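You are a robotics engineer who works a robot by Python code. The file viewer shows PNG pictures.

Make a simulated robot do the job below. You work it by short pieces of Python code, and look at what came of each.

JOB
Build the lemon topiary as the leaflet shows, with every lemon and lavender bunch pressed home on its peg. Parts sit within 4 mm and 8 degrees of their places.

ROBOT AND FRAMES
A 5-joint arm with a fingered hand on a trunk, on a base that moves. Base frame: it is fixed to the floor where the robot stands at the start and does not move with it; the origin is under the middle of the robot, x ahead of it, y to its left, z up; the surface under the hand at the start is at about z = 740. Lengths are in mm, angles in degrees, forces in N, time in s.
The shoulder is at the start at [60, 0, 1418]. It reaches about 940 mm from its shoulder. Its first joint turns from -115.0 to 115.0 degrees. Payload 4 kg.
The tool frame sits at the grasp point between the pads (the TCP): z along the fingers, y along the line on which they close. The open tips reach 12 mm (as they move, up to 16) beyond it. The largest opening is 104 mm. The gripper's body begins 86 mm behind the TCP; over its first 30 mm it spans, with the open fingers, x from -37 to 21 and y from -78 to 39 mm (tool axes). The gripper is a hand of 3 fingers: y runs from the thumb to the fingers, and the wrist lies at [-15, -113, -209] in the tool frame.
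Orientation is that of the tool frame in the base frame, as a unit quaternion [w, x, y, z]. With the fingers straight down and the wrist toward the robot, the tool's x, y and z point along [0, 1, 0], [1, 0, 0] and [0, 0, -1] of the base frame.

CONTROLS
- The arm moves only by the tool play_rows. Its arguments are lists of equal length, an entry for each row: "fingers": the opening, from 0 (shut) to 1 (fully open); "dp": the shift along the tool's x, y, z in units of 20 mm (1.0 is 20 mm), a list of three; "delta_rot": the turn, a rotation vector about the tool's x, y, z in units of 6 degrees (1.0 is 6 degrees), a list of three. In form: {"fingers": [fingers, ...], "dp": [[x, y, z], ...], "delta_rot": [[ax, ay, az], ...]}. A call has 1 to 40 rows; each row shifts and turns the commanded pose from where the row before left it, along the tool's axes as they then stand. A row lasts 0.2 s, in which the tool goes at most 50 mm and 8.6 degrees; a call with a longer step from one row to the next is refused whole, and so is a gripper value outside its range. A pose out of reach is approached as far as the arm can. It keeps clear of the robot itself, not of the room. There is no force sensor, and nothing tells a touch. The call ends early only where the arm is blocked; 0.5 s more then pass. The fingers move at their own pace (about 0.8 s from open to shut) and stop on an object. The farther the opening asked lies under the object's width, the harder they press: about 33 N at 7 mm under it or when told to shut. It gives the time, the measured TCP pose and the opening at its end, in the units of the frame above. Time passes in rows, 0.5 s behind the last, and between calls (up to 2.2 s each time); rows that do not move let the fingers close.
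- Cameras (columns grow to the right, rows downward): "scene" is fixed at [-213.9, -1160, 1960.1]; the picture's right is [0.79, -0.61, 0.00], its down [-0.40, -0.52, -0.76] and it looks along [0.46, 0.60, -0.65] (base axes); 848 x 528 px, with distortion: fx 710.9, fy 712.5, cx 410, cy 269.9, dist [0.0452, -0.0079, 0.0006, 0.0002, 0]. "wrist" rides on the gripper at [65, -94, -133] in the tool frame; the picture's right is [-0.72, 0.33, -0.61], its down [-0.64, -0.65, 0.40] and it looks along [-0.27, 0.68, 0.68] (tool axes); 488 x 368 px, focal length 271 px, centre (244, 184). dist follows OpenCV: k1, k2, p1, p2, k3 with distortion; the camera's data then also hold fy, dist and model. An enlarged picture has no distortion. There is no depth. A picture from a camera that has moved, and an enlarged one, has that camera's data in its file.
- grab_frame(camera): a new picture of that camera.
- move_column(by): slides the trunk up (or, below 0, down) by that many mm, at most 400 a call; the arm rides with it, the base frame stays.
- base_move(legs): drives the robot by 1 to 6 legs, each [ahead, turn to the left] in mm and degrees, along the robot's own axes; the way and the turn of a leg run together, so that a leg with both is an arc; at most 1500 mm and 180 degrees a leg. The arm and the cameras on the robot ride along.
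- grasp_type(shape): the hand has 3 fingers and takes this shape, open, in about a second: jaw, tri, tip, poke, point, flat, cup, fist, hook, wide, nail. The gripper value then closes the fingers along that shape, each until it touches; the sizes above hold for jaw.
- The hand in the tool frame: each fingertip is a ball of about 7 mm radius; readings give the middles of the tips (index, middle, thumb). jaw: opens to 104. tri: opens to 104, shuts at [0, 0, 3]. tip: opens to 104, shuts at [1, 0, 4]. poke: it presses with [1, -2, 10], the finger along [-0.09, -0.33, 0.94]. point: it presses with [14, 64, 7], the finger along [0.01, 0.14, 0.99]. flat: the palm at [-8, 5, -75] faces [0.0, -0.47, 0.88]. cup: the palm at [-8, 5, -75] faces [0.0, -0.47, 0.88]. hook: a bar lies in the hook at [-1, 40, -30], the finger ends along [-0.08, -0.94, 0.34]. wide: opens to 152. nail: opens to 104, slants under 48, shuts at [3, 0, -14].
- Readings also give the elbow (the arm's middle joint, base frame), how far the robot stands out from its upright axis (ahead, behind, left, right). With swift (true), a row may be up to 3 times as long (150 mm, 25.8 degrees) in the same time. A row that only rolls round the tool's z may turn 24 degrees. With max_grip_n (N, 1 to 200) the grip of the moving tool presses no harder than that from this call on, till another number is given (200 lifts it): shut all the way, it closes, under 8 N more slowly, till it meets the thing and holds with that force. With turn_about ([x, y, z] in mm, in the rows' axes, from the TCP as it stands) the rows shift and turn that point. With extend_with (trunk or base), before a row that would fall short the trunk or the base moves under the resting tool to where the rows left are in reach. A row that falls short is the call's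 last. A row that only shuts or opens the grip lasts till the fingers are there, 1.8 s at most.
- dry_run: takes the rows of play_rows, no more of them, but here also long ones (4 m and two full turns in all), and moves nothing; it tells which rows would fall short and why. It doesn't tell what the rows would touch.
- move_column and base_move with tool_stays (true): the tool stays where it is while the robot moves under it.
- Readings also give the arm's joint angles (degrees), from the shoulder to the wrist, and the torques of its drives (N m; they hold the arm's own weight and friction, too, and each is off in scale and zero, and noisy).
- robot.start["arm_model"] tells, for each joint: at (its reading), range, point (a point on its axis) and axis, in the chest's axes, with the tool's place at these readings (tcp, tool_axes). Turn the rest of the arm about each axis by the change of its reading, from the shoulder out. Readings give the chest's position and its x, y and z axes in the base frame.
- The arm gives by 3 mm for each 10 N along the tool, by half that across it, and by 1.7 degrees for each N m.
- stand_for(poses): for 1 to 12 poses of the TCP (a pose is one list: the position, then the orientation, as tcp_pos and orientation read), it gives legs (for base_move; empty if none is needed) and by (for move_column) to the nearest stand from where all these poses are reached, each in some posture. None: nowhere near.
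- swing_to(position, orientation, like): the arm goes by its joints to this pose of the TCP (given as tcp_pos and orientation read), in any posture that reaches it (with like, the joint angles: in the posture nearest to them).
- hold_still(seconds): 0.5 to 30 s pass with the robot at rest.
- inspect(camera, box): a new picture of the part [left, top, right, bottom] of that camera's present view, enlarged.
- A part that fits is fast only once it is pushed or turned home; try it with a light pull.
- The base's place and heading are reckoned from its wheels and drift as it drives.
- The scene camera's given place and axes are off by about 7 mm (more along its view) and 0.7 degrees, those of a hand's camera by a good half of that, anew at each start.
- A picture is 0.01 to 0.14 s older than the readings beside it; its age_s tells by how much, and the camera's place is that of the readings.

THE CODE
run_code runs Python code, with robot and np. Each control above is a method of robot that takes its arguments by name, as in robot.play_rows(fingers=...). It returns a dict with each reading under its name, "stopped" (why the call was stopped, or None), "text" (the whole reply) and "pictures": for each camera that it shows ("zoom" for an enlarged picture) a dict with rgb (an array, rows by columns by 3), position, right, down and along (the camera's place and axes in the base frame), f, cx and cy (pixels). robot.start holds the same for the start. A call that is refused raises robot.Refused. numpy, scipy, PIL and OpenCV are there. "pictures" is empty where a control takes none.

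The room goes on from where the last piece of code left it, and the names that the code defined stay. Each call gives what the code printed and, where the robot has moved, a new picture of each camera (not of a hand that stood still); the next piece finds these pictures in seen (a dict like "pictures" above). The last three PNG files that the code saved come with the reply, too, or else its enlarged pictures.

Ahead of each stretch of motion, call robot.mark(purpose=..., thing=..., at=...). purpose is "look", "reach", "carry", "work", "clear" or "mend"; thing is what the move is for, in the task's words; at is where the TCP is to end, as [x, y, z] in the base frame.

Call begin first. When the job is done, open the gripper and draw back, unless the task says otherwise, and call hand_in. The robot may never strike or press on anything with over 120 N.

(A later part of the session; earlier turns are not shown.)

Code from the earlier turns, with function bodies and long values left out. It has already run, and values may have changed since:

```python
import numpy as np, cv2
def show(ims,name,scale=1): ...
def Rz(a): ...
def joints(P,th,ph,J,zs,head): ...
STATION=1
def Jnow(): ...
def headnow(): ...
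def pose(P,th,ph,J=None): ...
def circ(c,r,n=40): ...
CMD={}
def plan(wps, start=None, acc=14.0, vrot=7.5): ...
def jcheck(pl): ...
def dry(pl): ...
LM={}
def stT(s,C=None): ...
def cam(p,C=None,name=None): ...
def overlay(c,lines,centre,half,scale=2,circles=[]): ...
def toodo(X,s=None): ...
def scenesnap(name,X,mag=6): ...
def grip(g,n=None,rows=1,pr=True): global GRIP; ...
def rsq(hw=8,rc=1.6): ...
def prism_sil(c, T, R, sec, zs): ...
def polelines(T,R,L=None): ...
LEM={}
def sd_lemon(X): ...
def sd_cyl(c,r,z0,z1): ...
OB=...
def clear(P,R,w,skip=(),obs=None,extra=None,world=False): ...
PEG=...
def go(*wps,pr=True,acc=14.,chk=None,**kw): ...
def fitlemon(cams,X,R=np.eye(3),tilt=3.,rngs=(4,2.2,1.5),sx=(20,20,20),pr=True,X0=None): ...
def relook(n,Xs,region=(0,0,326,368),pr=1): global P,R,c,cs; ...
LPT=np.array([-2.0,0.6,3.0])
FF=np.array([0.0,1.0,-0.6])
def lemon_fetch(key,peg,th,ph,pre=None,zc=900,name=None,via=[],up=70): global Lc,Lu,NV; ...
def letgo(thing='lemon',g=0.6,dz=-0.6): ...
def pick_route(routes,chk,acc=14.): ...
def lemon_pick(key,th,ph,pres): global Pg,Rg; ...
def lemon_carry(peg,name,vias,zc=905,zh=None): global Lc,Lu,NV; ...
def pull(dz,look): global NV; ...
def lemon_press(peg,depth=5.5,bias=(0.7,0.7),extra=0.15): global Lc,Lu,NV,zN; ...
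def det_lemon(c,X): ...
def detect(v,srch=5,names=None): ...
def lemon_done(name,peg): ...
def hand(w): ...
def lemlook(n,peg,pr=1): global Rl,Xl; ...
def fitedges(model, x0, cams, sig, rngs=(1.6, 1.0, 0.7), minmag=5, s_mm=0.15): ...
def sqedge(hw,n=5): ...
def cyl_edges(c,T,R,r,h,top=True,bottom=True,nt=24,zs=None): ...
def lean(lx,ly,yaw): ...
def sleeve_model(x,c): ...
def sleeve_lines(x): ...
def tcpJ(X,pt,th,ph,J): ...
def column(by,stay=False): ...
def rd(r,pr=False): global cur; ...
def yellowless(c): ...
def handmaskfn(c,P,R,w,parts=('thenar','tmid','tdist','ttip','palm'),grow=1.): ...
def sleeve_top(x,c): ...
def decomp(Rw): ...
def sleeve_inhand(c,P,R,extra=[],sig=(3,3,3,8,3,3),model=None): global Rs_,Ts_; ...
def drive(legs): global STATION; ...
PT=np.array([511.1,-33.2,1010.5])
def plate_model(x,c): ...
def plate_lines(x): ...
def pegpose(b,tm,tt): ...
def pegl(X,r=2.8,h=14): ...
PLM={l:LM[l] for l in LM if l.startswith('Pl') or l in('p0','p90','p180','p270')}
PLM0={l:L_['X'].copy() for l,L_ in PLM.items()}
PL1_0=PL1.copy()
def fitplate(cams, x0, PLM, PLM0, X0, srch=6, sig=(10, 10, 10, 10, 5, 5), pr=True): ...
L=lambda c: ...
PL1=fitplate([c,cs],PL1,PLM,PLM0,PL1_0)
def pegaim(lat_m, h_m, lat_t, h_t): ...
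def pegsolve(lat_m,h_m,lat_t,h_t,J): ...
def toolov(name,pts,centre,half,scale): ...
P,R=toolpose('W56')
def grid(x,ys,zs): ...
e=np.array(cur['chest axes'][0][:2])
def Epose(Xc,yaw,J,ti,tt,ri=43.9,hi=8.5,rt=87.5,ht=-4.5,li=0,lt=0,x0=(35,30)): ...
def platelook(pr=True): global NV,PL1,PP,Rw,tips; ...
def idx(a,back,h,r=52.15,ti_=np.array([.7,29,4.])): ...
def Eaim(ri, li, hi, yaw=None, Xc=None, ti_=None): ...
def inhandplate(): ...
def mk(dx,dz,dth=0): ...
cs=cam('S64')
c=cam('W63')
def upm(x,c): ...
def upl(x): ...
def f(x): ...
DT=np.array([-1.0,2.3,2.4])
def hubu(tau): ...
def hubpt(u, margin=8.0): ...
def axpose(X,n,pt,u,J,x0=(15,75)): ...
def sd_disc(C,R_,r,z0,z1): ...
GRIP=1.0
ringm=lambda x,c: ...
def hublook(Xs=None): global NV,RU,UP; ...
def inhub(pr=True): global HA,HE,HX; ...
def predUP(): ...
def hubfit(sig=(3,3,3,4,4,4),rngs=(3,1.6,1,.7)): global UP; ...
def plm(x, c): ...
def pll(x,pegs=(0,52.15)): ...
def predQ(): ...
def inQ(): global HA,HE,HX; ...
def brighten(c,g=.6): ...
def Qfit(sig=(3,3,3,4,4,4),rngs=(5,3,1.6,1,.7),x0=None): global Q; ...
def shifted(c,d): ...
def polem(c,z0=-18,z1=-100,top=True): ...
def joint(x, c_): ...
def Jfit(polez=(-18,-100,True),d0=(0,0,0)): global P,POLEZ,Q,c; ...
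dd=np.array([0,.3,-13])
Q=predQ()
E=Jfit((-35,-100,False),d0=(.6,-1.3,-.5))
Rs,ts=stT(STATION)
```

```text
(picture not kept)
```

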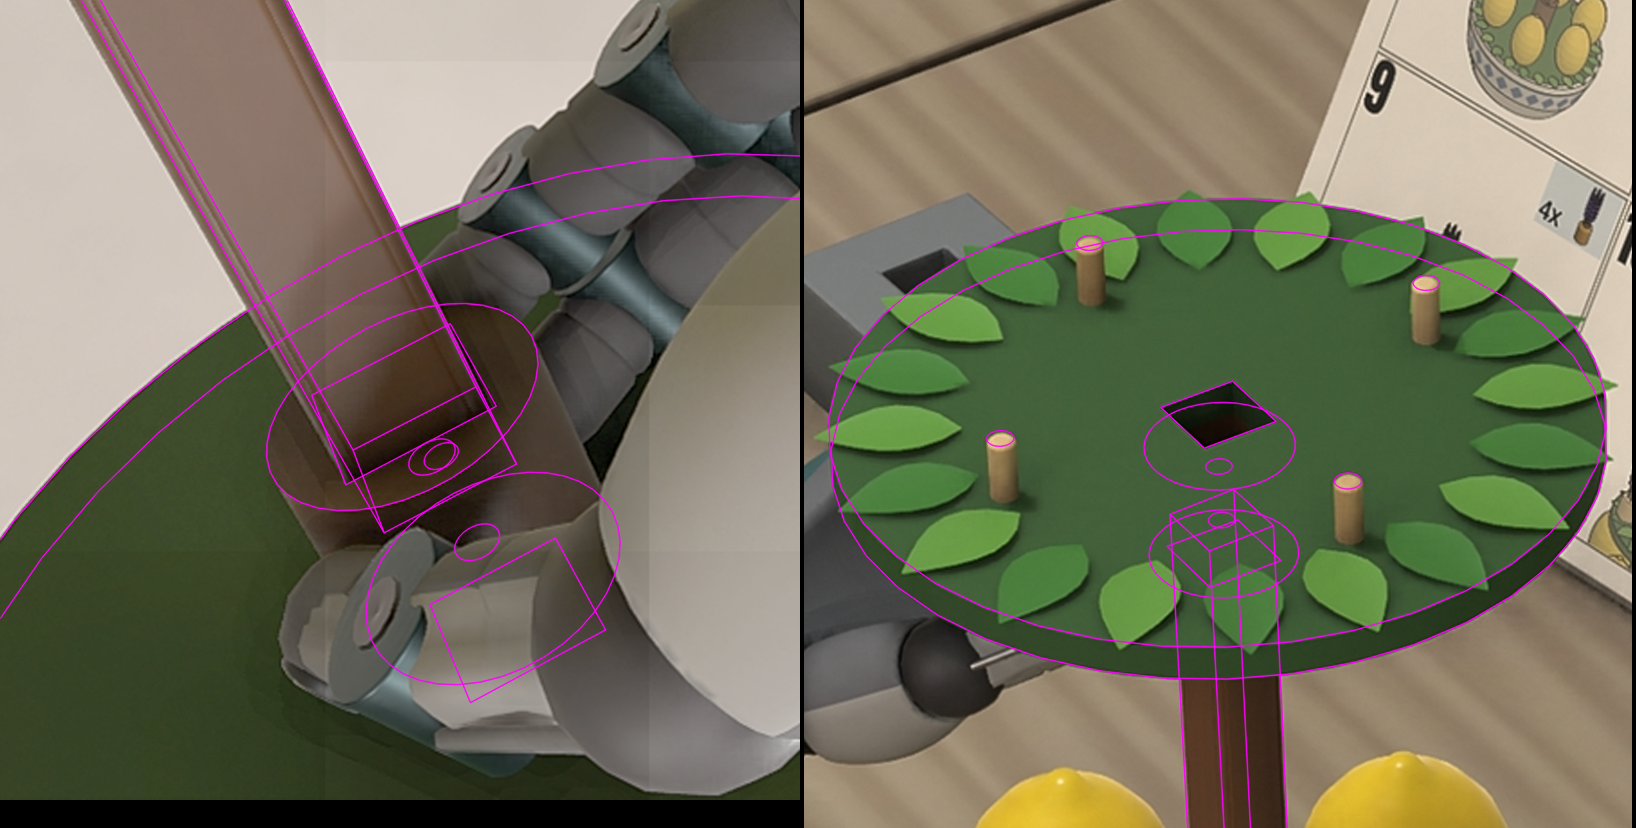

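```python
Pw0=P.copy();off_=CMD['P']-toodo(P)
def lowest(xy,th,ph,w,mn=6,skip=('pole','sleeveA')):
    for z in np.arange(960,840,-2.):
        Pq,Rq_=pose(toodo([xy[0],xy[1],z]),th,ph);cl=clear(Pq+Rq_@DT,Rq_,w,skip=skip)
        if cl[0][0]<mn: break
    S,N=hand(w);pp=Pq+(S[:,:3]+DT)@Rq_.T;pw=pp@Rs.T+ts;rr=np.hypot(*(pw[:,:2]-PT[:2]).T);m=rr<82+S[:,3]*.3
    top=(pw[m,2]+S[m,3]).max()+2 if m.any() else np.nan
    return int(z+2),cl[0][1:],np.round(top-886.7)
for az in(118,130,178):
  for th,ph in((-18,-109),(-6,-99)):
    print(az,th,[ (r,)+lowest(P[:2]+r*np.array([np.cos(np.radians(az)),np.sin(np.radians(az))]),th,ph,40 if r<35 else 14) for r in(0,20,40,60,75,85)])
```

```text
118 -18 [(0, 940, ('on148', 'palm'), np.float64(72.0)), (20, 922, ('on88', 'iprox'), np.float64(54.0)), (40, 912, ('on88', 'iprox'), np.float64(45.0)), (60, 900, ('on88', 'imid'), np.float64(33.0)), (75, 890, ('on148', 'tmid'), np.float64(15.0)), (85, 882, ('on148', 'tdist'), np.float64(7.0))]
118 -6 [(0, 910, ('on88', 'iprox'), np.float64(41.0)), (20, 908, ('on88', 'iprox'), np.float64(39.0)), (40, 902, ('on88', 'imid'), np.float64(34.0)), (60, 894, ('on88', 'imid'), np.float64(26.0)), (75, 886, ('on148', 'tdist'), np.float64(18.0)), (85, 880, ('on148', 'tdist'), np.float64(4.0))]
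130 -18 [(0, 940, ('on148', 'palm'), np.float64(72.0)), (20, 920, ('on88', 'iprox'), np.float64(52.0)), (40, 912, ('on88', 'imid'), np.float64(45.0)), (60, 898, ('on148', 'tmid'), np.float64(31.0)), (75, 892, ('on148', 'tdist'), np.float64(25.0)), (85, 886, ('on148', 'tdist'), np.float64(4.0))]
130 -6 [(0, 910, ('on88', 'iprox'), np.float64(41.0)), (20, 908, ('on88', 'imid'), np.float64(39.0)), (40, 902, ('on88', 'imid'), np.float64(34.0)), (60, 892, ('on148', 'tmid'), np.float64(24.0)), (75, 888, ('on148', 'tdist'), np.float64(20.0)), (85, 884, ('on148', 'tdist'), np.float64(8.0))]
178 -18 [(0, 940, ('on148', 'palm'), np.float64(72.0)), (20, 932, ('on148', 'palm'), np.float64(64.0)), (40, 924, ('on148', 'palm'), np.float64(57.0)), (60, 920, ('on148', 'iprox'), np.float64(53.0)), (75, 916, ('on148', 'iprox'), np.float64(49.0)), (85, 914, ('on148', 'iprox'), np.float64(47.0))]
178 -6 [(0, 910, ('on88', 'iprox'), np.float64(41.0)), (20, 902, ('on88', 'imid'), np.float64(33.0)), (40, 898, ('on148', 'iprox'), np.float64(30.0)), (60, 902, ('on148', 'iprox'), np.float64(34.0)), (75, 904, ('on148', 'imid'), np.float64(36.0)), (85, 904, ('on148', 'imid'), np.float64(36.0))]
at 239 s; pictures: none, as the robot has not moved
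```

```python
dd=np.array([0,.1,942-P[2]])
robot.mark(purpose='carry',thing='big plate',at=(CMD['P']+dd).round().tolist())
go(dict(d=dd,v=9),acc=8)
hublook(PT+[0,0,-50]);Q=predQ();E=Jfit((-92,-130,False),d0=(.6,-1.3,-.5))
show([c],'b.png',.7)
```

```text
t 240.6 rows 7 P [507.47 -30.53 942.29] err [-1.68 -1.83 -0.93] ang [ -11.42  -18.13 -108.99] aerr [-0.09  0.   -0.1 ] grip 24.4 tq [-1.02, -21.19, -3.36, -1.33, 0.0] 
W74 0 marks; view None hand-cmd [-1.01 -1.32 -0.92]
[510.09 -33.57 968.5   -2.65   0.46  -0.11   0.19  -0.9   -1.73] [0.07 0.07 0.07 0.82 0.04 0.03 0.09 0.05 0.09] [57, 82] 0.05
t 240.6 end [9.26 1.15 0.3 ] off deg [-0.45  4.15 -0.39] grip 24.4 [[6.1, 18.8, 4.4], [-11.1, 19.3, 4.4], [-0.5, -22.0, 2.7]] | end-pole [-1.3 -0.3] 932.3 yaw/lean [-2.65  0.46 -0.11]
at 241 s; pictures: scene, wrist, t.png, a.png, b.png
```

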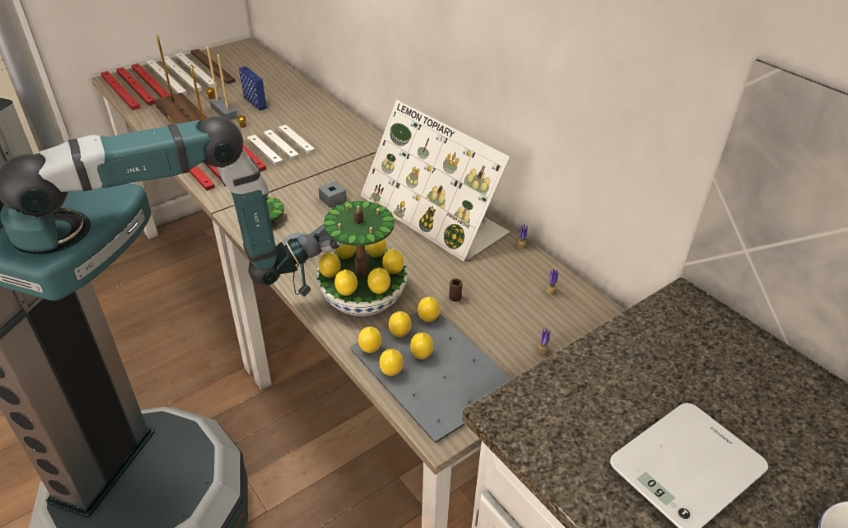

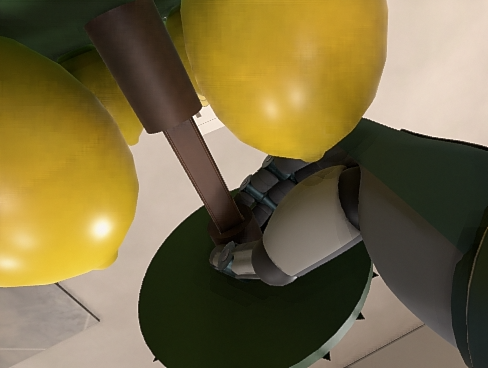

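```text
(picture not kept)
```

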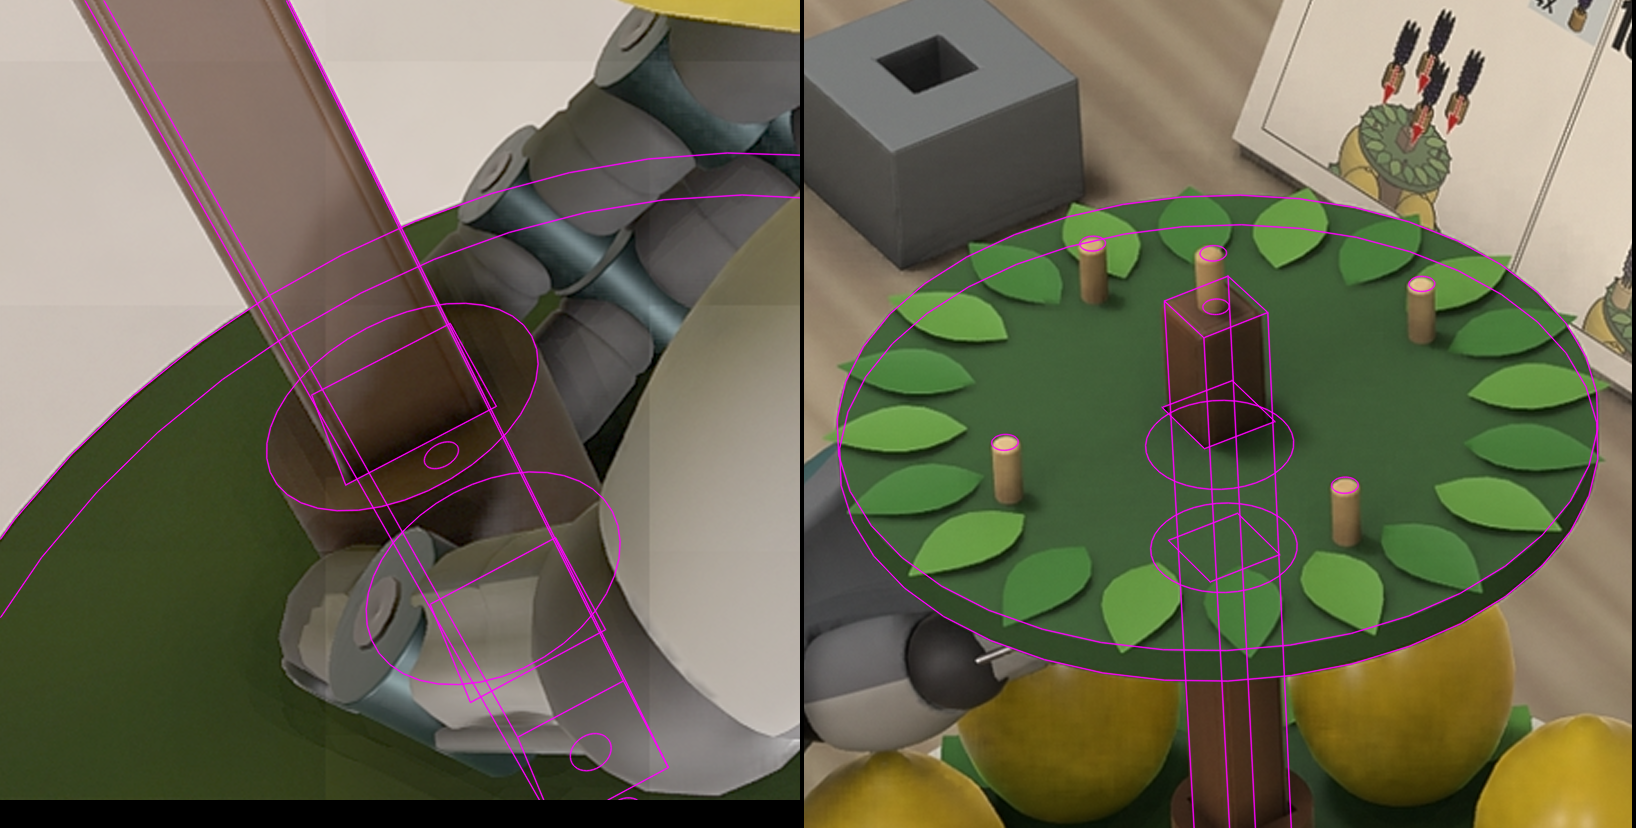

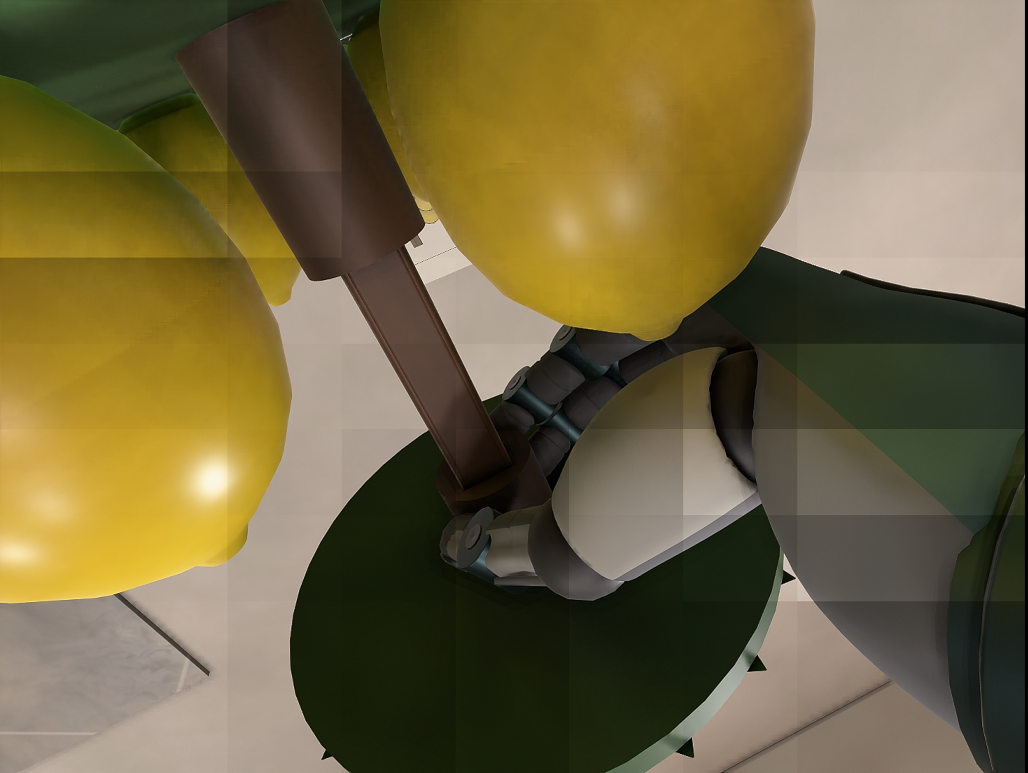

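```python
def pclear(wps,skip=(),extra=None,g0=None,gs=104,acc=14.,n0=0):
    pl=plan([dict(w_,v=4) for w_ in wps],acc=acc);best={};g=GRIP if g0 is None else g0
    for i,(Pq,Rq_,gg,t,f) in enumerate(pl):
        g+=np.clip(gg-g,-.06,.06)
        if i<n0: continue
        for d,n,pn in clear(Pq+Rq_@DT,Rq_,g*gs,skip,extra=None if extra is None else extra-np.r_[DT,0]):
            if d<best.get(n,(1e9,))[0]: best[n]=(d,n,pn,i,len(pl))
    return sorted(best.values())[:5]
C0=CMD['P'].copy()
def wr(r,az,z): return np.r_[C0[:2]+r*np.array([np.cos(np.radians(az)),np.sin(np.radians(az))]),z+1.5]
w=[dict(P=wr(20,128,930),g=.42,b=8,v=10),dict(P=wr(38,124,918),g=.42,b=8,v=10),dict(P=wr(60,121,904),g=.14,b=8,v=10),dict(P=wr(76,119,894),b=6,v=8),dict(P=wr(90,119,887),b=6,v=8),dict(P=wr(135,120,890),v=16)]
print(pclear(w,g0=.42,skip=('tray',)),dry(plan(w)))
```

```text
[(8.9, 'pole', 'ttip', 0, 38), (11.0, 'on148', 'palm', 0, 38), (11.9, 'on88', 'imid', 14, 38), (14.1, 'table', 'cam', 26, 38), (19.3, 'bowl', 'cam', 0, 38)] would fall short: row 13, 14, 15 (row 13: joint 4 at its end (1 is at the shoulder); short by 16.0 mm and 1.0 degrees; the last pose is in reach with the trunk moved by 100.0 mm; with extend_with the robot looks for a place from which the rows are in reach)
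at 241 s; pictures: scene, wrist
```

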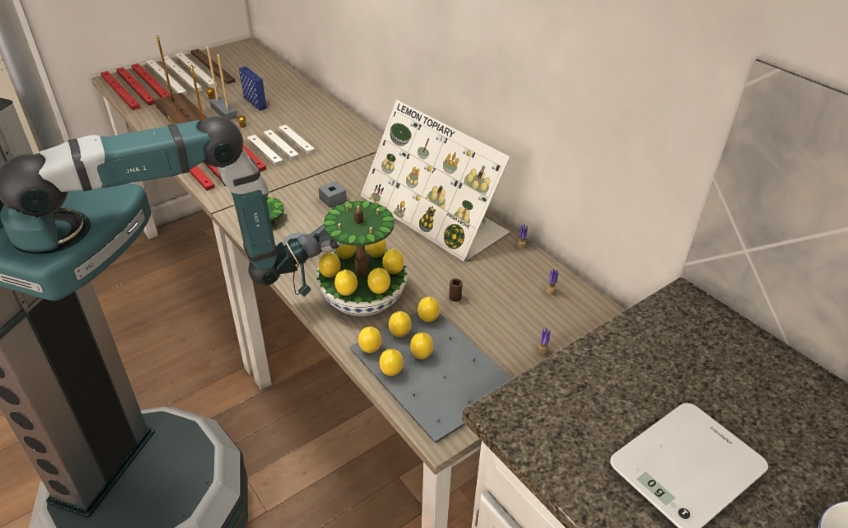

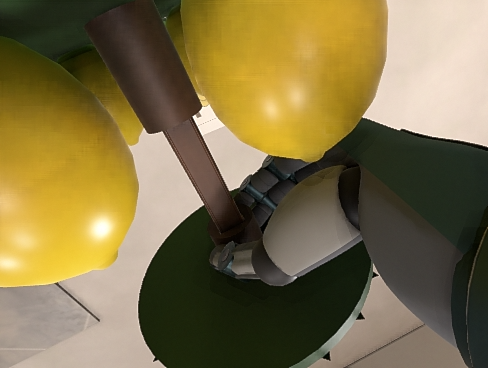

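```python
w=[dict(P=wr(20,128,929),g=.42,b=8,v=10),dict(P=wr(38,124,915),th=-16,ph=-107,g=.42,b=8,v=10),dict(P=wr(60,121,900),th=-14,ph=-105.5,g=.14,b=8,v=10),dict(P=wr(76,119,890),th=-13,b=6,v=8),dict(P=wr(90,119,884),th=-12,b=6,v=8),dict(P=wr(125,119,886),th=-9,v=16)]
cl=pclear(w,g0=.42,skip=('tray',));print(cl,dry(plan(w)),jcheck(plan(w)))
assert cl[0][0]>5
robot.mark(purpose='clear',thing='big plate',at=w[-1]['P'].round().tolist())
grip(.42)
go(*w)
hublook(np.array([PT[0],PT[1],900.]))
Q=np.array([PT[0],PT[1],894.8,-2,0,0]);Q,sd,n,med=fitedges(plm,Q,[cs],np.array([1,1,5,4,3,3.]),rngs=(4,2,1,.7));print(Q,sd,n,med)
ln=pll(Q)+polelines(PT,Rz(-2))
show([overlay(c,ln,Q[:3],330,1.25),overlay(cs,ln,Q[:3],230,1.8)],'a.png')
```

```text
[(8.9, 'pole', 'ttip', 0, 36), (10.9, 'on148', 'palm', 0, 36), (11.5, 'on88', 'imid', 13, 36), (19.2, 'bowl', 'cam', 0, 36), (27.4, 'table', 'cam', 25, 36)] every row is in reach (True, array([ -55.,   82.,   97., -111., -109.,  470.]), array([ -46.,   86.,  108., -107., -106.,  519.]))
t 242.1 grip 44.9 [[5.9, 29.1, 4.1], [-10.8, 31.7, 3.7], [0.4, -30.1, 3.1]] None
t 245.5 rows 15 P [446.07  81.09 887.65] err [-2.47  0.46  0.15] ang [  -1.11   -9.02 -105.7 ] aerr [ 0.09 -0.02 -0.2 ] grip 12.8 tq [-0.96, -17.96, -2.19, -1.03, -0.02] 
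W75 20 marks; view [-0.33 -1.3  -1.61  0.11 -0.03  0.11] hand-cmd [-1.7  -0.42 -2.04]
[511.78 -34.14 894.84  -1.49   0.01   0.01] [0.49 0.78 0.75 0.9  0.06 0.06] [53] 0.03304615015562126
at 246 s; pictures: scene, wrist, t.png, a.png
```

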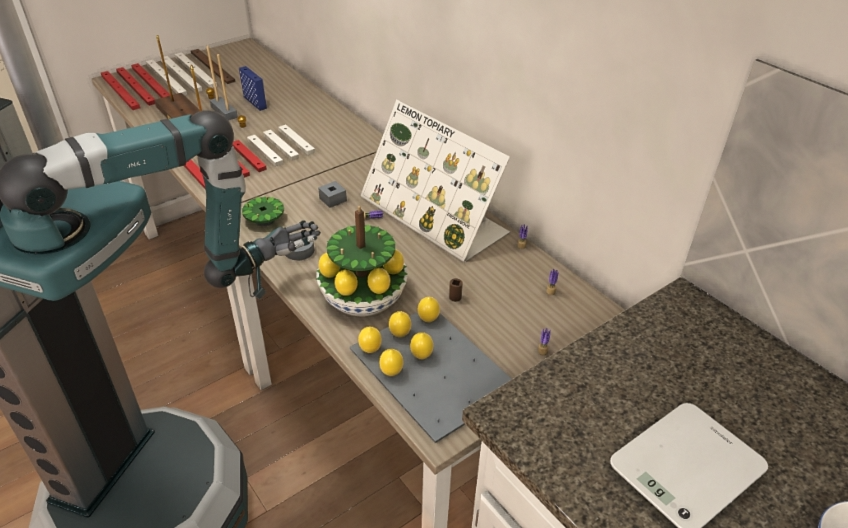

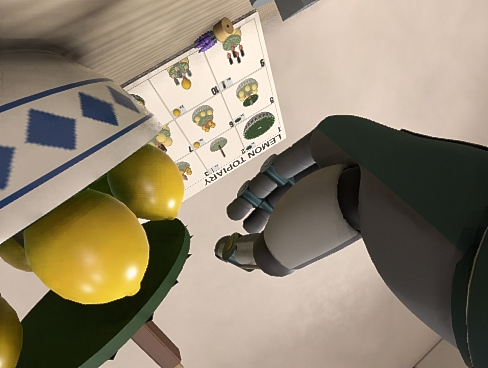

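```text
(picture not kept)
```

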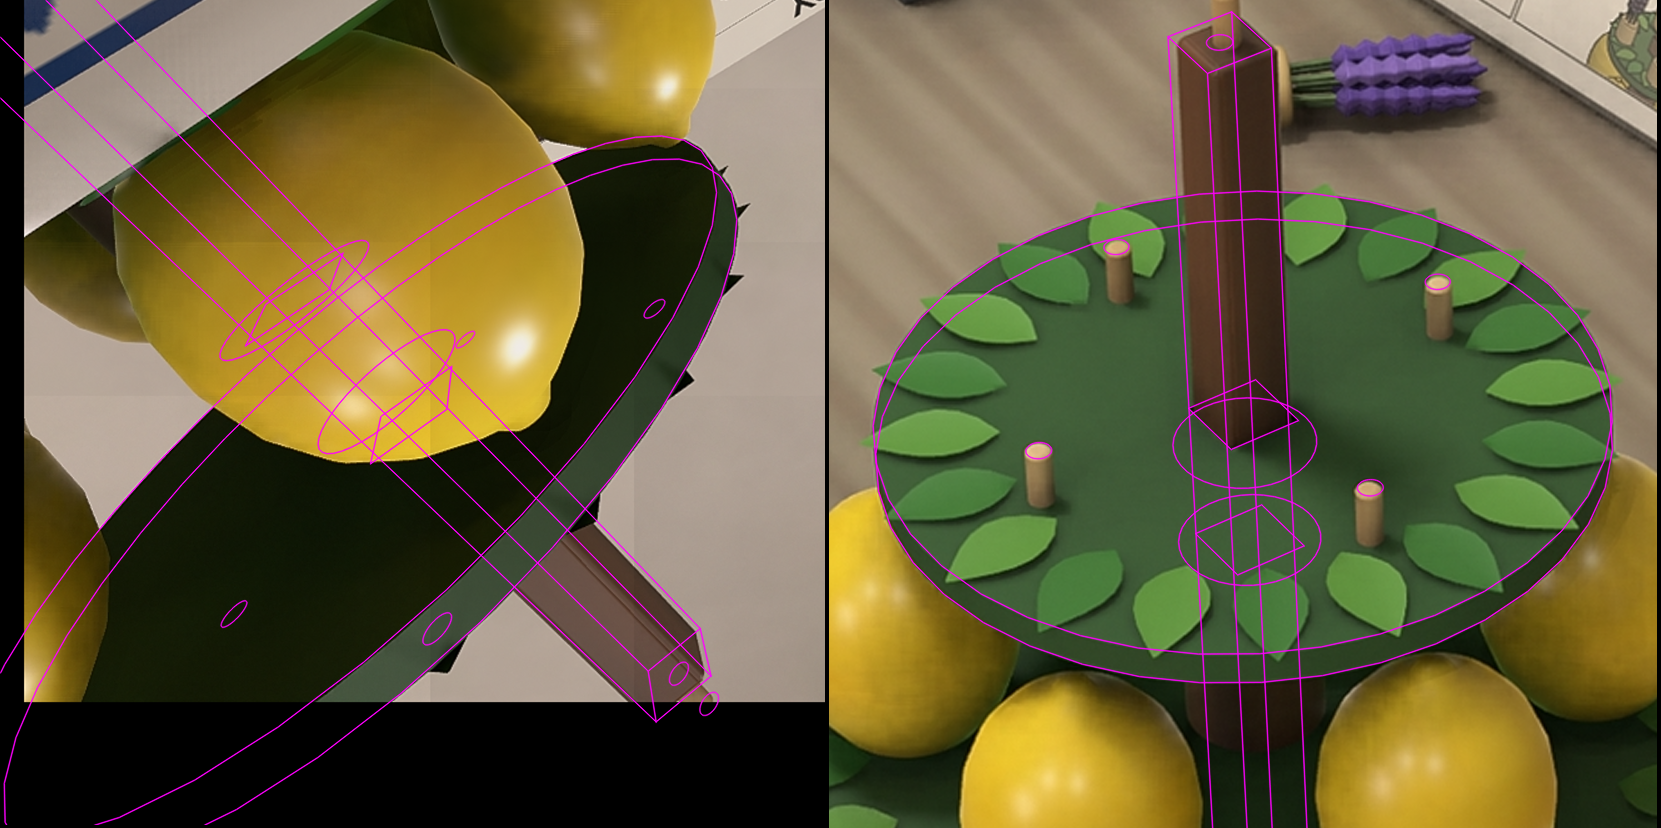

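```python
scenesnap('S75b',np.array([511,-33,840.]));cb=cam('S75b')
for a_ in (208,268,148,328):
    X,Rl_=fitlemon([cb,c] if a_==148 else [cb],PEG[a_]+[0,0,31.3],tilt=1.5,sx=(1.5,1.5,1.5),pr=False);print(a_,X-PEG[a_],np.degrees(Rl_[:2,2]))
scenesnap('S75c',np.array([660,190,750.]));cl_=cam('S75c')
show([overlay(cl_,polelines(PT,Rz(-2)),np.array([670,200,750.]),150,2.7),overlay(c,[],np.array([680,200,750.]),100,4)],'a.png')
def lemm(x,c):
    return None
print(LPT,FF)
```

```text
208 [-0.26 -0.54 31.91] [0.64 0.86]
268 [-0.63 -1.   32.28] [0.87 0.82]
148 [ 0.02  0.05 31.45] [1.35 0.87]
328 [ 0.02 -0.   31.03] [0.11 0.47]
[-2.   0.6  3. ] [ 0.   1.  -0.6]
at 246 s; pictures: a.png
```

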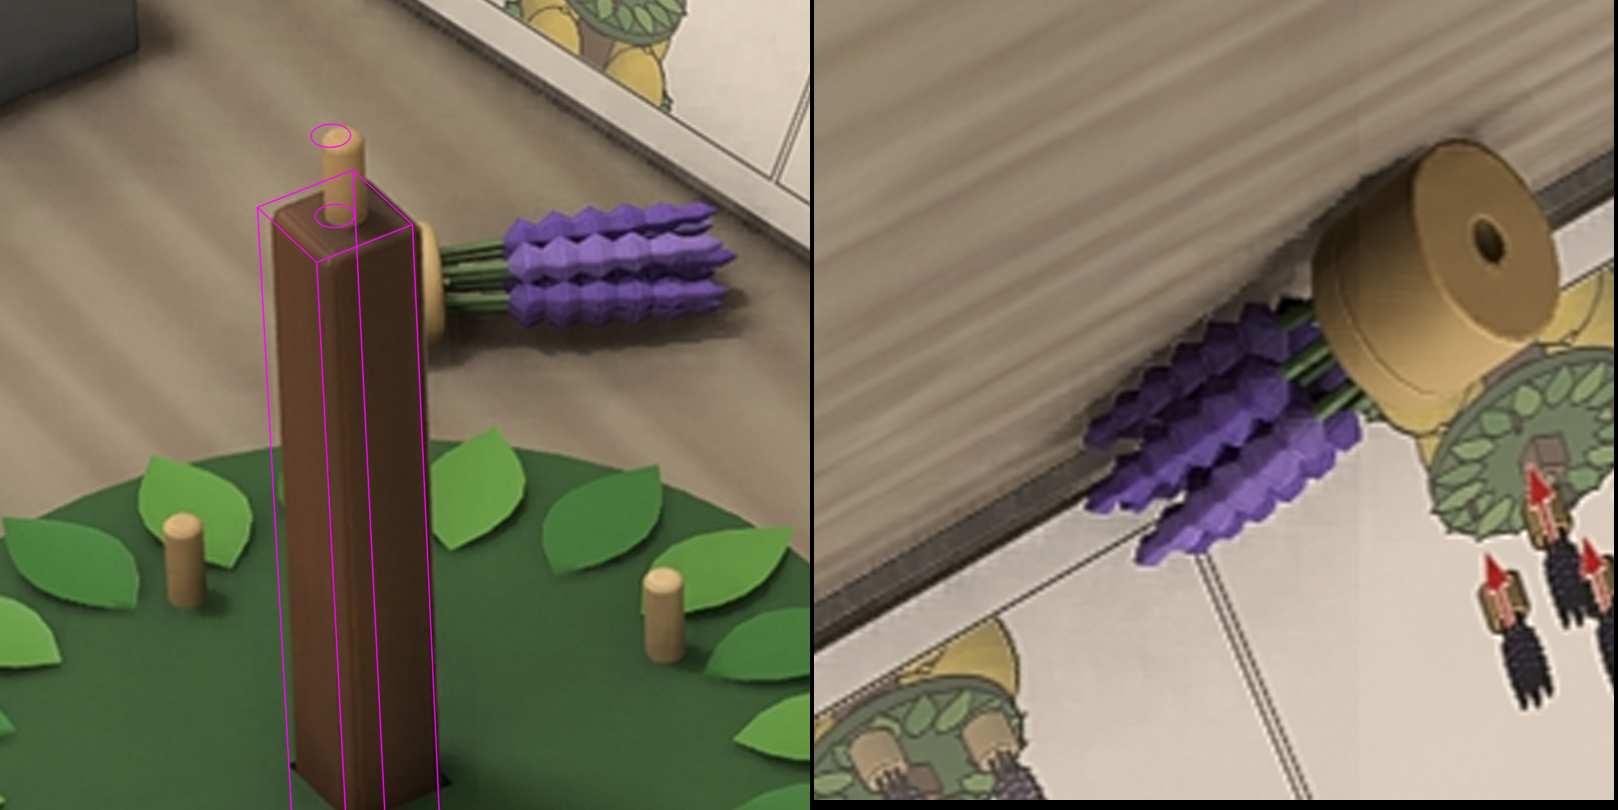

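```python
for a_ in (28,88,148,208,268,328):
    X,Rl_=fitlemon([cam('S64'),cam('W63'),cam('W65')],PEG[a_]+[0,0,31.3],tilt=1.5,sx=(1.5,1.5,1.5),pr=False);print(a_,X-PEG[a_],np.degrees(Rl_[:2,2]))
QB=Q.copy();OB['bigplate']=sd_cyl(QB[:2],84,886.7,895.5)
PB={k:QB[:3]+Rz(QB[3]+k)@[52.15,0,0] for k in(0,90,180,270)}
def sd_sq(c,yaw,hw,z0,z1):
    def f(p):
        q=(p-np.r_[c[:2],0])@Rz(yaw);d=np.c_[np.abs(q[:,:2])-hw,np.maximum(z0-q[:,2],q[:,2]-z1)];return np.linalg.norm(np.maximum(d,0),axis=1)+np.minimum(d.max(1),0)
    return f
OB['pole']=sd_sq([512,-34],-2,8.5,810,996.5);OB['polepeg']=sd_cyl([512,-34],3.5,996,1011)
J0=Jnow();d0=-222
def search(J,k,present,w=63):
    obs={n:OB[n] for n in('pole','polepeg','bigplate')};obs.update({'L%d'%j:sd_lemon(PB[j]+[0,0,31.3]) for j in present if j!=k})
    out=[]
    for th in range(15,100,5):
        for ph in range(-70,71,5):
            Pq,Rq_=tcpJ(PB[k]+[0,0,31.3],LPT+DT*0,th,ph,J)
            cl=min(clear(Pq+[0,0,dz],Rq_,w,obs=obs,world=True)[0] for dz in(0,25,50))
            tilt=np.degrees(np.arccos(-Rq_[2,2]));out.append((cl[0],th,ph,round(tilt),round(np.degrees(np.arcsin(Rq_[2,1]))),cl[1],cl[2]))
    return out
for d in(-222,-80,60,240):
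    J=J0+e*(d-d0);print('d',d)
    for k in PB:
        o=search(J,k,PB);ok=[q for q in o if q[0]>=5];print('  ',k,'best',max(o),'least tilt ok',min(ok,key=lambda q:q[3]) if ok else None)
```

```text
28 [-0.17 -0.09 31.16] [0.32 0.57]
88 [-0.15 -0.11 31.21] [1.33 0.1 ]
148 [-0.05 -0.07 31.42] [ 1.77 -0.97]
208 [ 0.4  -0.32 30.93] [ 2.18 -1.16]
268 [-0.32  0.14 31.8 ] [0.68 1.05]
328 [-0.29  0.08 31.19] [-0.09 -1.15]
d -222
   0 best (5.9, 75, 20, 23, -23, 'pole', 'tdist') least tilt ok (5.9, 75, 20, 23, -23, 'pole', 'tdist')
   90 best (16.3, 45, -20, 15, 6, 'L0', 'mtip') least tilt ok (6.3, 50, -5, 4, 3, 'L0', 'mdist')
   180 best (7.5, 15, 60, 60, 13, 'L270', 'itip') least tilt ok (5.0, 20, 25, 38, 28, 'bigplate', 'ttip')
   270 best (12.0, 60, -15, 11, -8, 'L180', 'tdist') least tilt ok (5.4, 55, -5, 4, -2, 'L180', 'tdist')
d -80
   0 best (5.7, 75, 35, 26, -24, 'bigplate', 'mtip') least tilt ok (5.2, 75, 30, 25, -24, 'pole', 'tdist')
   90 best (15.1, 45, -5, 9, 8, 'L0', 'mtip') least tilt ok (9.5, 55, 0, 2, -2, 'L0', 'mdist')
   180 best (5.0, 20, 25, 38, 28, 'bigplate', 'ttip') least tilt ok (5.0, 20, 25, 38, 28, 'bigplate', 'ttip')
   270 best (13.3, 65, -5, 12, -12, 'L0', 'imid') least tilt ok (9.3, 55, 0, 2, -2, 'L180', 'tdist')
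d 60
   0 best (5.7, 75, -35, 26, -24, 'pole', 'tmid') least tilt ok (5.7, 75, -35, 26, -24, 'pole', 'tmid')
   90 best (14.4, 65, 5, 12, -12, 'bigplate', 'mtip') least tilt ok (9.6, 55, 0, 2, -2, 'L180', 'tdist')
   180 best (6.4, 15, -65, 63, 10, 'L90', 'mtip') least tilt ok (5.2, 15, -45, 52, 23, 'L90', 'itip')
   270 best (13.9, 45, 5, 9, 8, 'L180', 'tdist') least tilt ok (8.1, 55, 0, 2, -2, 'L0', 'idist')
d 240
   0 best (6.1, 75, -30, 25, -24, 'L270', 'ttip') least tilt ok (5.7, 75, -10, 22, -22, 'L270', 'ttip')
   90 best (11.6, 65, 25, 17, -14, 'polepeg', 'palm') least tilt ok (5.1, 60, 15, 11, -8, 'L180', 'tdist')
   180 best (17.7, 20, -70, 62, 3, 'L90', 'mtip') least tilt ok (5.7, 30, -5, 23, 23, 'pole', 'mmid')
   270 best (15.0, 35, 30, 28, 13, 'L0', 'itip') least tilt ok (6.0, 55, 20, 12, -4, 'L0', 'idist')
at 246 s; pictures: none, as the robot has not moved
```

```python
OB['lv4']=sd_cyl((680,200),45,738,765)
TR=[(0,0),(0,1),(1,0),(1,1),(2,0)]
def pickclear(key,th,ph,J,gone=(),w=64):
    Pq,Rq_=tcpJ(LEM[key],LPT,th,ph,J);sk=['lem%d%d'%k for k in list(gone)+[key]]
    return min(clear(Pq+[0,0,dz],Rq_,w,skip=sk,world=True)[0] for dz in(0,30,60,90))
for d in(-222,-100):
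    J=J0+e*(d-d0);print('d',d)
    for k in(0,180):
        o=sorted(search(J,k,(0,180)),reverse=True)
        for q in o[:2]+sorted([q for q in o if q[0]>=6.5],key=lambda q:q[3])[:3]:
            print('  ',k,q,[(key,)+pickclear(key,q[1],q[2],J)[:2] for key in TR])
```

```text
d -222
   0 (6.8, 75, 25, 24, -23, 'bigplate', 'mtip') [((0, 0), -3.1, 'lem01'), ((0, 1), 6.9, 'tray'), ((1, 0), 1.1, 'lem11'), ((1, 1), 7.0, 'tray'), ((2, 0), 6.5, 'tray')]
   0 (6.3, 75, 30, 25, -24, 'bigplate', 'mtip') [((0, 0), -8.4, 'lem01'), ((0, 1), 6.4, 'tray'), ((1, 0), -4.5, 'lem11'), ((1, 1), 6.5, 'tray'), ((2, 0), 6.0, 'tray')]
   0 (6.8, 75, 25, 24, -23, 'bigplate', 'mtip') [((0, 0), -3.1, 'lem01'), ((0, 1), 6.9, 'tray'), ((1, 0), 1.1, 'lem11'), ((1, 1), 7.0, 'tray'), ((2, 0), 6.5, 'tray')]
   180 (20.3, 30, 55, 46, 5, 'bigplate', 'mtip') [((0, 0), 0.6, 'lem01'), ((0, 1), 6.5, 'lem00'), ((1, 0), -1.1, 'lem11'), ((1, 1), 6.2, 'lem01'), ((2, 0), 1.8, 'bigplate')]
   180 (20.1, 25, 60, 52, 6, 'bigplate', 'mtip') [((0, 0), 1.2, 'lem01'), ((0, 1), 5.0, 'lem00'), ((1, 0), -1.3, 'lem00'), ((1, 1), -4.3, 'lem01'), ((2, 0), -6.4, 'bigplate')]
   180 (8.2, 60, 30, 18, -10, 'pole', 'itip') [((0, 0), -2.1, 'lem01'), ((0, 1), 14.1, 'tray'), ((1, 0), 0.4, 'lem11'), ((1, 1), 14.2, 'tray'), ((2, 0), 13.6, 'tray')]
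   180 (8.1, 55, 30, 18, -6, 'pole', 'itip') [((0, 0), -0.1, 'lem01'), ((0, 1), 15.7, 'lem00'), ((1, 0), 2.2, 'lem11'), ((1, 1), 17.0, 'tray'), ((2, 0), 16.4, 'tray')]
   180 (8.5, 65, 30, 19, -15, 'pole', 'itip') [((0, 0), -4.6, 'lem01'), ((0, 1), 11.4, 'tray'), ((1, 0), -1.6, 'lem11'), ((1, 1), 11.6, 'tray'), ((2, 0), 11.0, 'tray')]
d -100
   0 (6.0, 75, 30, 25, -24, 'pole', 'tdist') [((0, 0), -3.9, 'lem01'), ((0, 1), 6.4, 'tray'), ((1, 0), 0.5, 'lem11'), ((1, 1), 6.5, 'tray'), ((2, 0), 6.0, 'tray')]
   0 (5.7, 75, 35, 26, -24, 'bigplate', 'mtip') [((0, 0), -9.2, 'lem01'), ((0, 1), 5.9, 'tray'), ((1, 0), -5.2, 'lem11'), ((1, 1), 6.0, 'tray'), ((2, 0), 5.4, 'tray')]
   180 (19.8, 20, 65, 59, 6, 'bigplate', 'mtip') [((0, 0), 0.2, 'lem01'), ((0, 1), 5.8, 'lem00'), ((1, 0), -7.1, 'lem00'), ((1, 1), -12.4, 'lem01'), ((2, 0), -8.7, 'lem00')]
   180 (19.2, 15, 70, 66, 6, 'bigplate', 'mtip') [((0, 0), 0.6, 'lem01'), ((0, 1), 4.9, 'lem00'), ((1, 0), -14.2, 'lem00'), ((1, 1), -20.7, 'lem01'), ((2, 0), -21.9, 'lem00')]
   180 (8.4, 65, 40, 23, -17, 'pole', 'itip') [((0, 0), -10.3, 'lem01'), ((0, 1), 9.6, 'tray'), ((1, 0), -7.8, 'lem11'), ((1, 1), 9.7, 'tray'), ((2, 0), 9.2, 'tray')]
   180 (8.0, 60, 40, 23, -12, 'pole', 'itip') [((0, 0), -8.1, 'lem01'), ((0, 1), 11.9, 'tray'), ((1, 0), -6.1, 'lem11'), ((1, 1), 12.1, 'tray'), ((2, 0), 11.5, 'tray')]
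   180 (7.7, 55, 40, 23, -8, 'pole', 'itip') [((0, 0), -5.6, 'lem01'), ((0, 1), 14.3, 'lem00'), ((1, 0), -4.2, 'lem11'), ((1, 1), 14.5, 'tray'), ((2, 0), 13.9, 'tray')]
at 246 s; pictures: none, as the robot has not moved
```

```python
LTRUE=np.array([-2.4,.3,2.2])-DT
def search2(J,k,present,key,gone,ths,phs,w=63):
    obs={n:OB[n] for n in('pole','polepeg')};obs.update({'L%d'%j:sd_lemon(PB[j]+[0,0,31.3]) for j in present if j!=k})
    out=[]
    for th in ths:
        for ph in phs:
            Pq,Rq_=tcpJ(PB[k]+[0,0,31.3],LTRUE,th,ph,J)
            cl=min(clear(Pq+[0,0,dz],Rq_,w,obs=obs,world=True)[0] for dz in(0,25,50));cp=clear(Pq,Rq_,w,obs={'p':OB['bigplate']},world=True)[0][0]
            Pk,Rk=tcpJ(LEM[key],LPT,th,ph,J);ck=min(clear(Pk+Rk@DT+[0,0,dz],Rk,64,skip=['lem%d%d'%q for q in list(gone)+[key]],world=True)[0] for dz in(0,30,60,90))
            D=joints(Pk,th,ph,J,cur['chest position'][2],headnow())[5]
            if D<688 and cp>3.5: out.append((min(cl[0],ck[0]+2),cl[0],cl[1],cl[2],'plate',cp,'pick',ck[0],ck[1],'th,ph',th,ph,'D',round(D)))
    return sorted(out,reverse=True)
J=Jnow();gone=[];pres=[]
for k,key,ths,phs in((0,(0,1),range(66,86,3),range(5,45,5)),(180,(1,1),range(30,66,5),range(20,60,5)),(90,(2,0),range(35,60,5),range(-30,10,5)),(270,(1,0),range(50,72,4),range(-30,10,5))):
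    print(k,key);[print('   ',q) for q in search2(J,k,pres,key,gone,ths,phs)[:4]];gone.append(key);pres.append(k)
```

```text
0 (0, 1)
    (6.8, 6.8, 'pole', 'tmid', 'plate', 4.3, 'pick', 5.3, 'tray', 'th,ph', 72, 25, 'D', 640)
    (6.7, 7.5, 'pole', 'thenar', 'plate', 3.7, 'pick', 4.7, 'tray', 'th,ph', 72, 30, 'D', 638)
    (5.0, 5.0, 'pole', 'tdist', 'plate', 4.9, 'pick', 5.9, 'tray', 'th,ph', 72, 20, 'D', 642)
    (4.1, 4.1, 'pole', 'tdist', 'plate', 3.6, 'pick', 4.6, 'tray', 'th,ph', 75, 15, 'D', 655)
180 (1, 1)
    (16.0, 16.0, 'pole', 'itip', 'plate', 14.2, 'pick', 14.5, 'lem10', 'th,ph', 45, 45, 'D', 621)
    (15.9, 16.0, 'pole', 'itip', 'plate', 16.9, 'pick', 13.9, 'lem10', 'th,ph', 40, 45, 'D', 614)
    (15.4, 18.5, 'pole', 'itip', 'plate', 12.5, 'pick', 13.4, 'tray', 'th,ph', 45, 50, 'D', 620)
    (15.2, 16.1, 'pole', 'itip', 'plate', 17.0, 'pick', 13.2, 'lem10', 'th,ph', 35, 45, 'D', 608)
90 (2, 0)
    (2.9, 2.9, 'L0', 'mdist', 'plate', 17.7, 'pick', 2.5, 'bigplate', 'th,ph', 55, -5, 'D', 684)
    (1.1, 7.1, 'L0', 'mdist', 'plate', 17.1, 'pick', -0.9, 'bigplate', 'th,ph', 55, -10, 'D', 684)
    (-0.7999999999999998, 0.1, 'L0', 'mdist', 'plate', 18.1, 'pick', -2.8, 'bigplate', 'th,ph', 50, 0, 'D', 669)
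    (-1.1, -1.1, 'L0', 'mdist', 'plate', 18.1, 'pick', 6.0, 'bigplate', 'th,ph', 55, 0, 'D', 683)
270 (1, 0)
    (12.5, 12.5, 'L180', 'tdist', 'plate', 9.7, 'pick', 10.6, 'tray', 'th,ph', 66, -10, 'D', 648)
    (12.1, 12.5, 'L0', 'imid', 'plate', 9.3, 'pick', 10.1, 'tray', 'th,ph', 66, -15, 'D', 649)
    (11.2, 11.2, 'L180', 'tdist', 'plate', 12.4, 'pick', 11.2, 'bigplate', 'th,ph', 62, -10, 'D', 635)
    (10.8, 12.8, 'L0', 'imid', 'plate', 11.8, 'pick', 8.8, 'bigplate', 'th,ph', 62, -15, 'D', 635)
at 246 s; pictures: none, as the robot has not moved
```

```python
gone=[];pres=[]
for k,key,ths,phs in((90,(2,0),range(40,60,5),range(-10,20,5)),(0,(0,1),range(69,80,3),range(15,35,5)),(180,(1,1),range(30,66,5),range(20,60,5)),(270,(1,0),range(58,72,4),range(-20,0,5))):
    print(k,key);[print('   ',q) for q in search2(J,k,pres,key,gone,ths,phs)[:3]];gone.append(key);pres.append(k)
print([ (k,v['type'],v.get('gone')) for k,v in LM.items() if v['type']!='patch'][:60])
```

```text
90 (2, 0)
    (8.0, 10.9, 'pole', 'palm', 'plate', 18.1, 'pick', 6.0, 'bigplate', 'th,ph', 55, 0, 'D', 683)
    (5.3, 5.3, 'pole', 'palm', 'plate', 17.6, 'pick', 9.4, 'bigplate', 'th,ph', 55, 5, 'D', 682)
    (4.5, 16.6, 'pole', 'palm', 'plate', 17.7, 'pick', 2.5, 'bigplate', 'th,ph', 55, -5, 'D', 684)
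0 (0, 1)
    (5.0, 5.0, 'pole', 'tdist', 'plate', 4.9, 'pick', 5.9, 'tray', 'th,ph', 72, 20, 'D', 642)
    (4.8, 4.8, 'L90', 'ttip', 'plate', 4.3, 'pick', 5.3, 'tray', 'th,ph', 72, 25, 'D', 640)
    (4.7, 4.7, 'L90', 'ttip', 'plate', 3.7, 'pick', 4.7, 'tray', 'th,ph', 72, 30, 'D', 638)
180 (1, 1)
    (16.0, 16.0, 'pole', 'itip', 'plate', 14.2, 'pick', 14.5, 'lem10', 'th,ph', 45, 45, 'D', 621)
    (15.9, 16.0, 'pole', 'itip', 'plate', 16.9, 'pick', 13.9, 'lem10', 'th,ph', 40, 45, 'D', 614)
    (15.4, 18.5, 'pole', 'itip', 'plate', 12.5, 'pick', 13.4, 'tray', 'th,ph', 45, 50, 'D', 620)
270 (1, 0)
    (12.5, 12.5, 'L180', 'tdist', 'plate', 9.7, 'pick', 10.6, 'tray', 'th,ph', 66, -10, 'D', 648)
    (12.1, 12.5, 'L0', 'imid', 'plate', 9.3, 'pick', 10.1, 'tray', 'th,ph', 66, -15, 'D', 649)
    (11.2, 11.2, 'L180', 'tdist', 'plate', 12.4, 'pick', 11.2, 'bigplate', 'th,ph', 62, -10, 'D', 635)
[('tp270', 'man', None), ('tb326', 'man', None), ('tb27', 'man', None), ('tp90', 'man', None), ('sl2', 'man', None), ('tb147', 'man', None), ('sock', 'man', None), ('tb88', 'man', None), ('lBR', 'man', None), ('sl1', 'man', None), ('lTL', 'man', None), ('lBL', 'man', None), ('h0', 'man', None), ('poletip', 'man', None), ('lTR', 'man', None), ('h1', 'man', None), ('tp0', 'man', None), ('tb267', 'man', None), ('h2', 'man', None), ('tb207', 'man', None), ('p270', 'peg', True), ('b326', 'peg', True), ('b27', 'peg', True), ('p90', 'peg', True), ('b147', 'peg', True), ('b88', 'peg', True), ('p0', 'peg', True), ('b267', 'peg', True), ('b207', 'peg', True), ('p180', 'peg', True), ('Bl0', 'leaf', None), ('Bl1', 'leaf', None), ('Bl2', 'leaf', None), ('Bl3', 'leaf', None), ('Bl4', 'leaf', None), ('Bl5', 'leaf', None), ('Bl6', 'leaf', None), ('Bl7', 'leaf', None), ('Bl8', 'leaf', None), ('Bl9', 'leaf',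 None), ('Bl10', 'leaf', None), ('Bl11', 'leaf', None), ('Bl12', 'leaf', None), ('Bl13', 'leaf', None), ('Bl14', 'leaf', None), ('Bl15', 'leaf', None), ('Bl16', 'leaf', None), ('Bl17', 'leaf', None), ('Bl18', 'leaf', None), ('Bl19', 'leaf', None), ('Bl20', 'leaf', None), ('Bl21', 'leaf', None), ('Bl22', 'leaf', None), ('Bl23', 'leaf', None), ('Pl0', 'leaf', True), ('Pl1', 'leaf', True), ('Pl2', 'leaf', True), ('Pl3', 'leaf', True), ('Pl4', 'leaf', True), ('Pl5', 'leaf', True)]
at 246 s; pictures: none, as the robot has not moved
```

```python
best=None
for k in range(4):
    print(k,end=' ');fitplate([cam('S75')],np.r_[QB[:3],QB[3]+90*k,0,0,PL1[6:]],PLM,PLM0,PL1_0,sig=(2,2,.2,3,.3,.3))
print(QB)
pres=[[dict(P=[415,75,950],th=10,ph=-80,b=50,g=.62),dict(P=[385,-60,1000],th=48,ph=-15,b=80),dict(P=[500,-215,985],th=55,ph=1,b=70)],
      [dict(P=[415,75,970],th=10,ph=-80,b=50,g=.62),dict(P=[385,-60,1030],th=48,ph=-15,b=80),dict(P=[520,-215,1020],th=55,ph=1,b=70)]]
lemon_pick((2,0),55,1,pres)
```

```text
0 plate [511.82 -34.15 894.83  -1.88  -0.02  -0.  ] sd [0.16 0.24 0.2  0.11 0.13 0.13] [22] res 0.12
1 plate [511.88 -34.02 894.83  88.14   0.18   0.07] sd [0.21 0.29 0.2  0.19 0.21 0.22] [7] res 0.31
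2 plate [511.78 -33.93 894.83 178.13   0.14   0.08] sd [0.23 0.32 0.2  0.16 0.25 0.23] [9] res 0.44
3 plate [511.62 -33.81 894.84 268.27   0.05  -0.06] sd [0.24 0.32 0.2  0.21 0.23 0.22] [9] res 0.30
[511.78 -34.14 894.84  -1.49   0.01   0.01]
route 0 [(9.2, 'bigplate', 'cam', 105), (17.4, 'lem10', 'tdist', 105), (21.2, 'tray', 'mtip', 105)]
t 252.1 rows 30 P [ 585.71 -209.04  781.1 ] err [-1.34 -2.06  0.53] ang [-27.85  55.26   1.07] aerr [-0.1   0.26  0.07] grip 65.4 tq [-1.05, -25.62, -8.07, -0.75, 0.07] 
t 253.8 grip 45.0 [[6.1, 27.0, 3.8], [-11.2, 26.4, 3.3], [0.1, -33.9, 2.8]] None
at 254 s; pictures: scene, wrist
```

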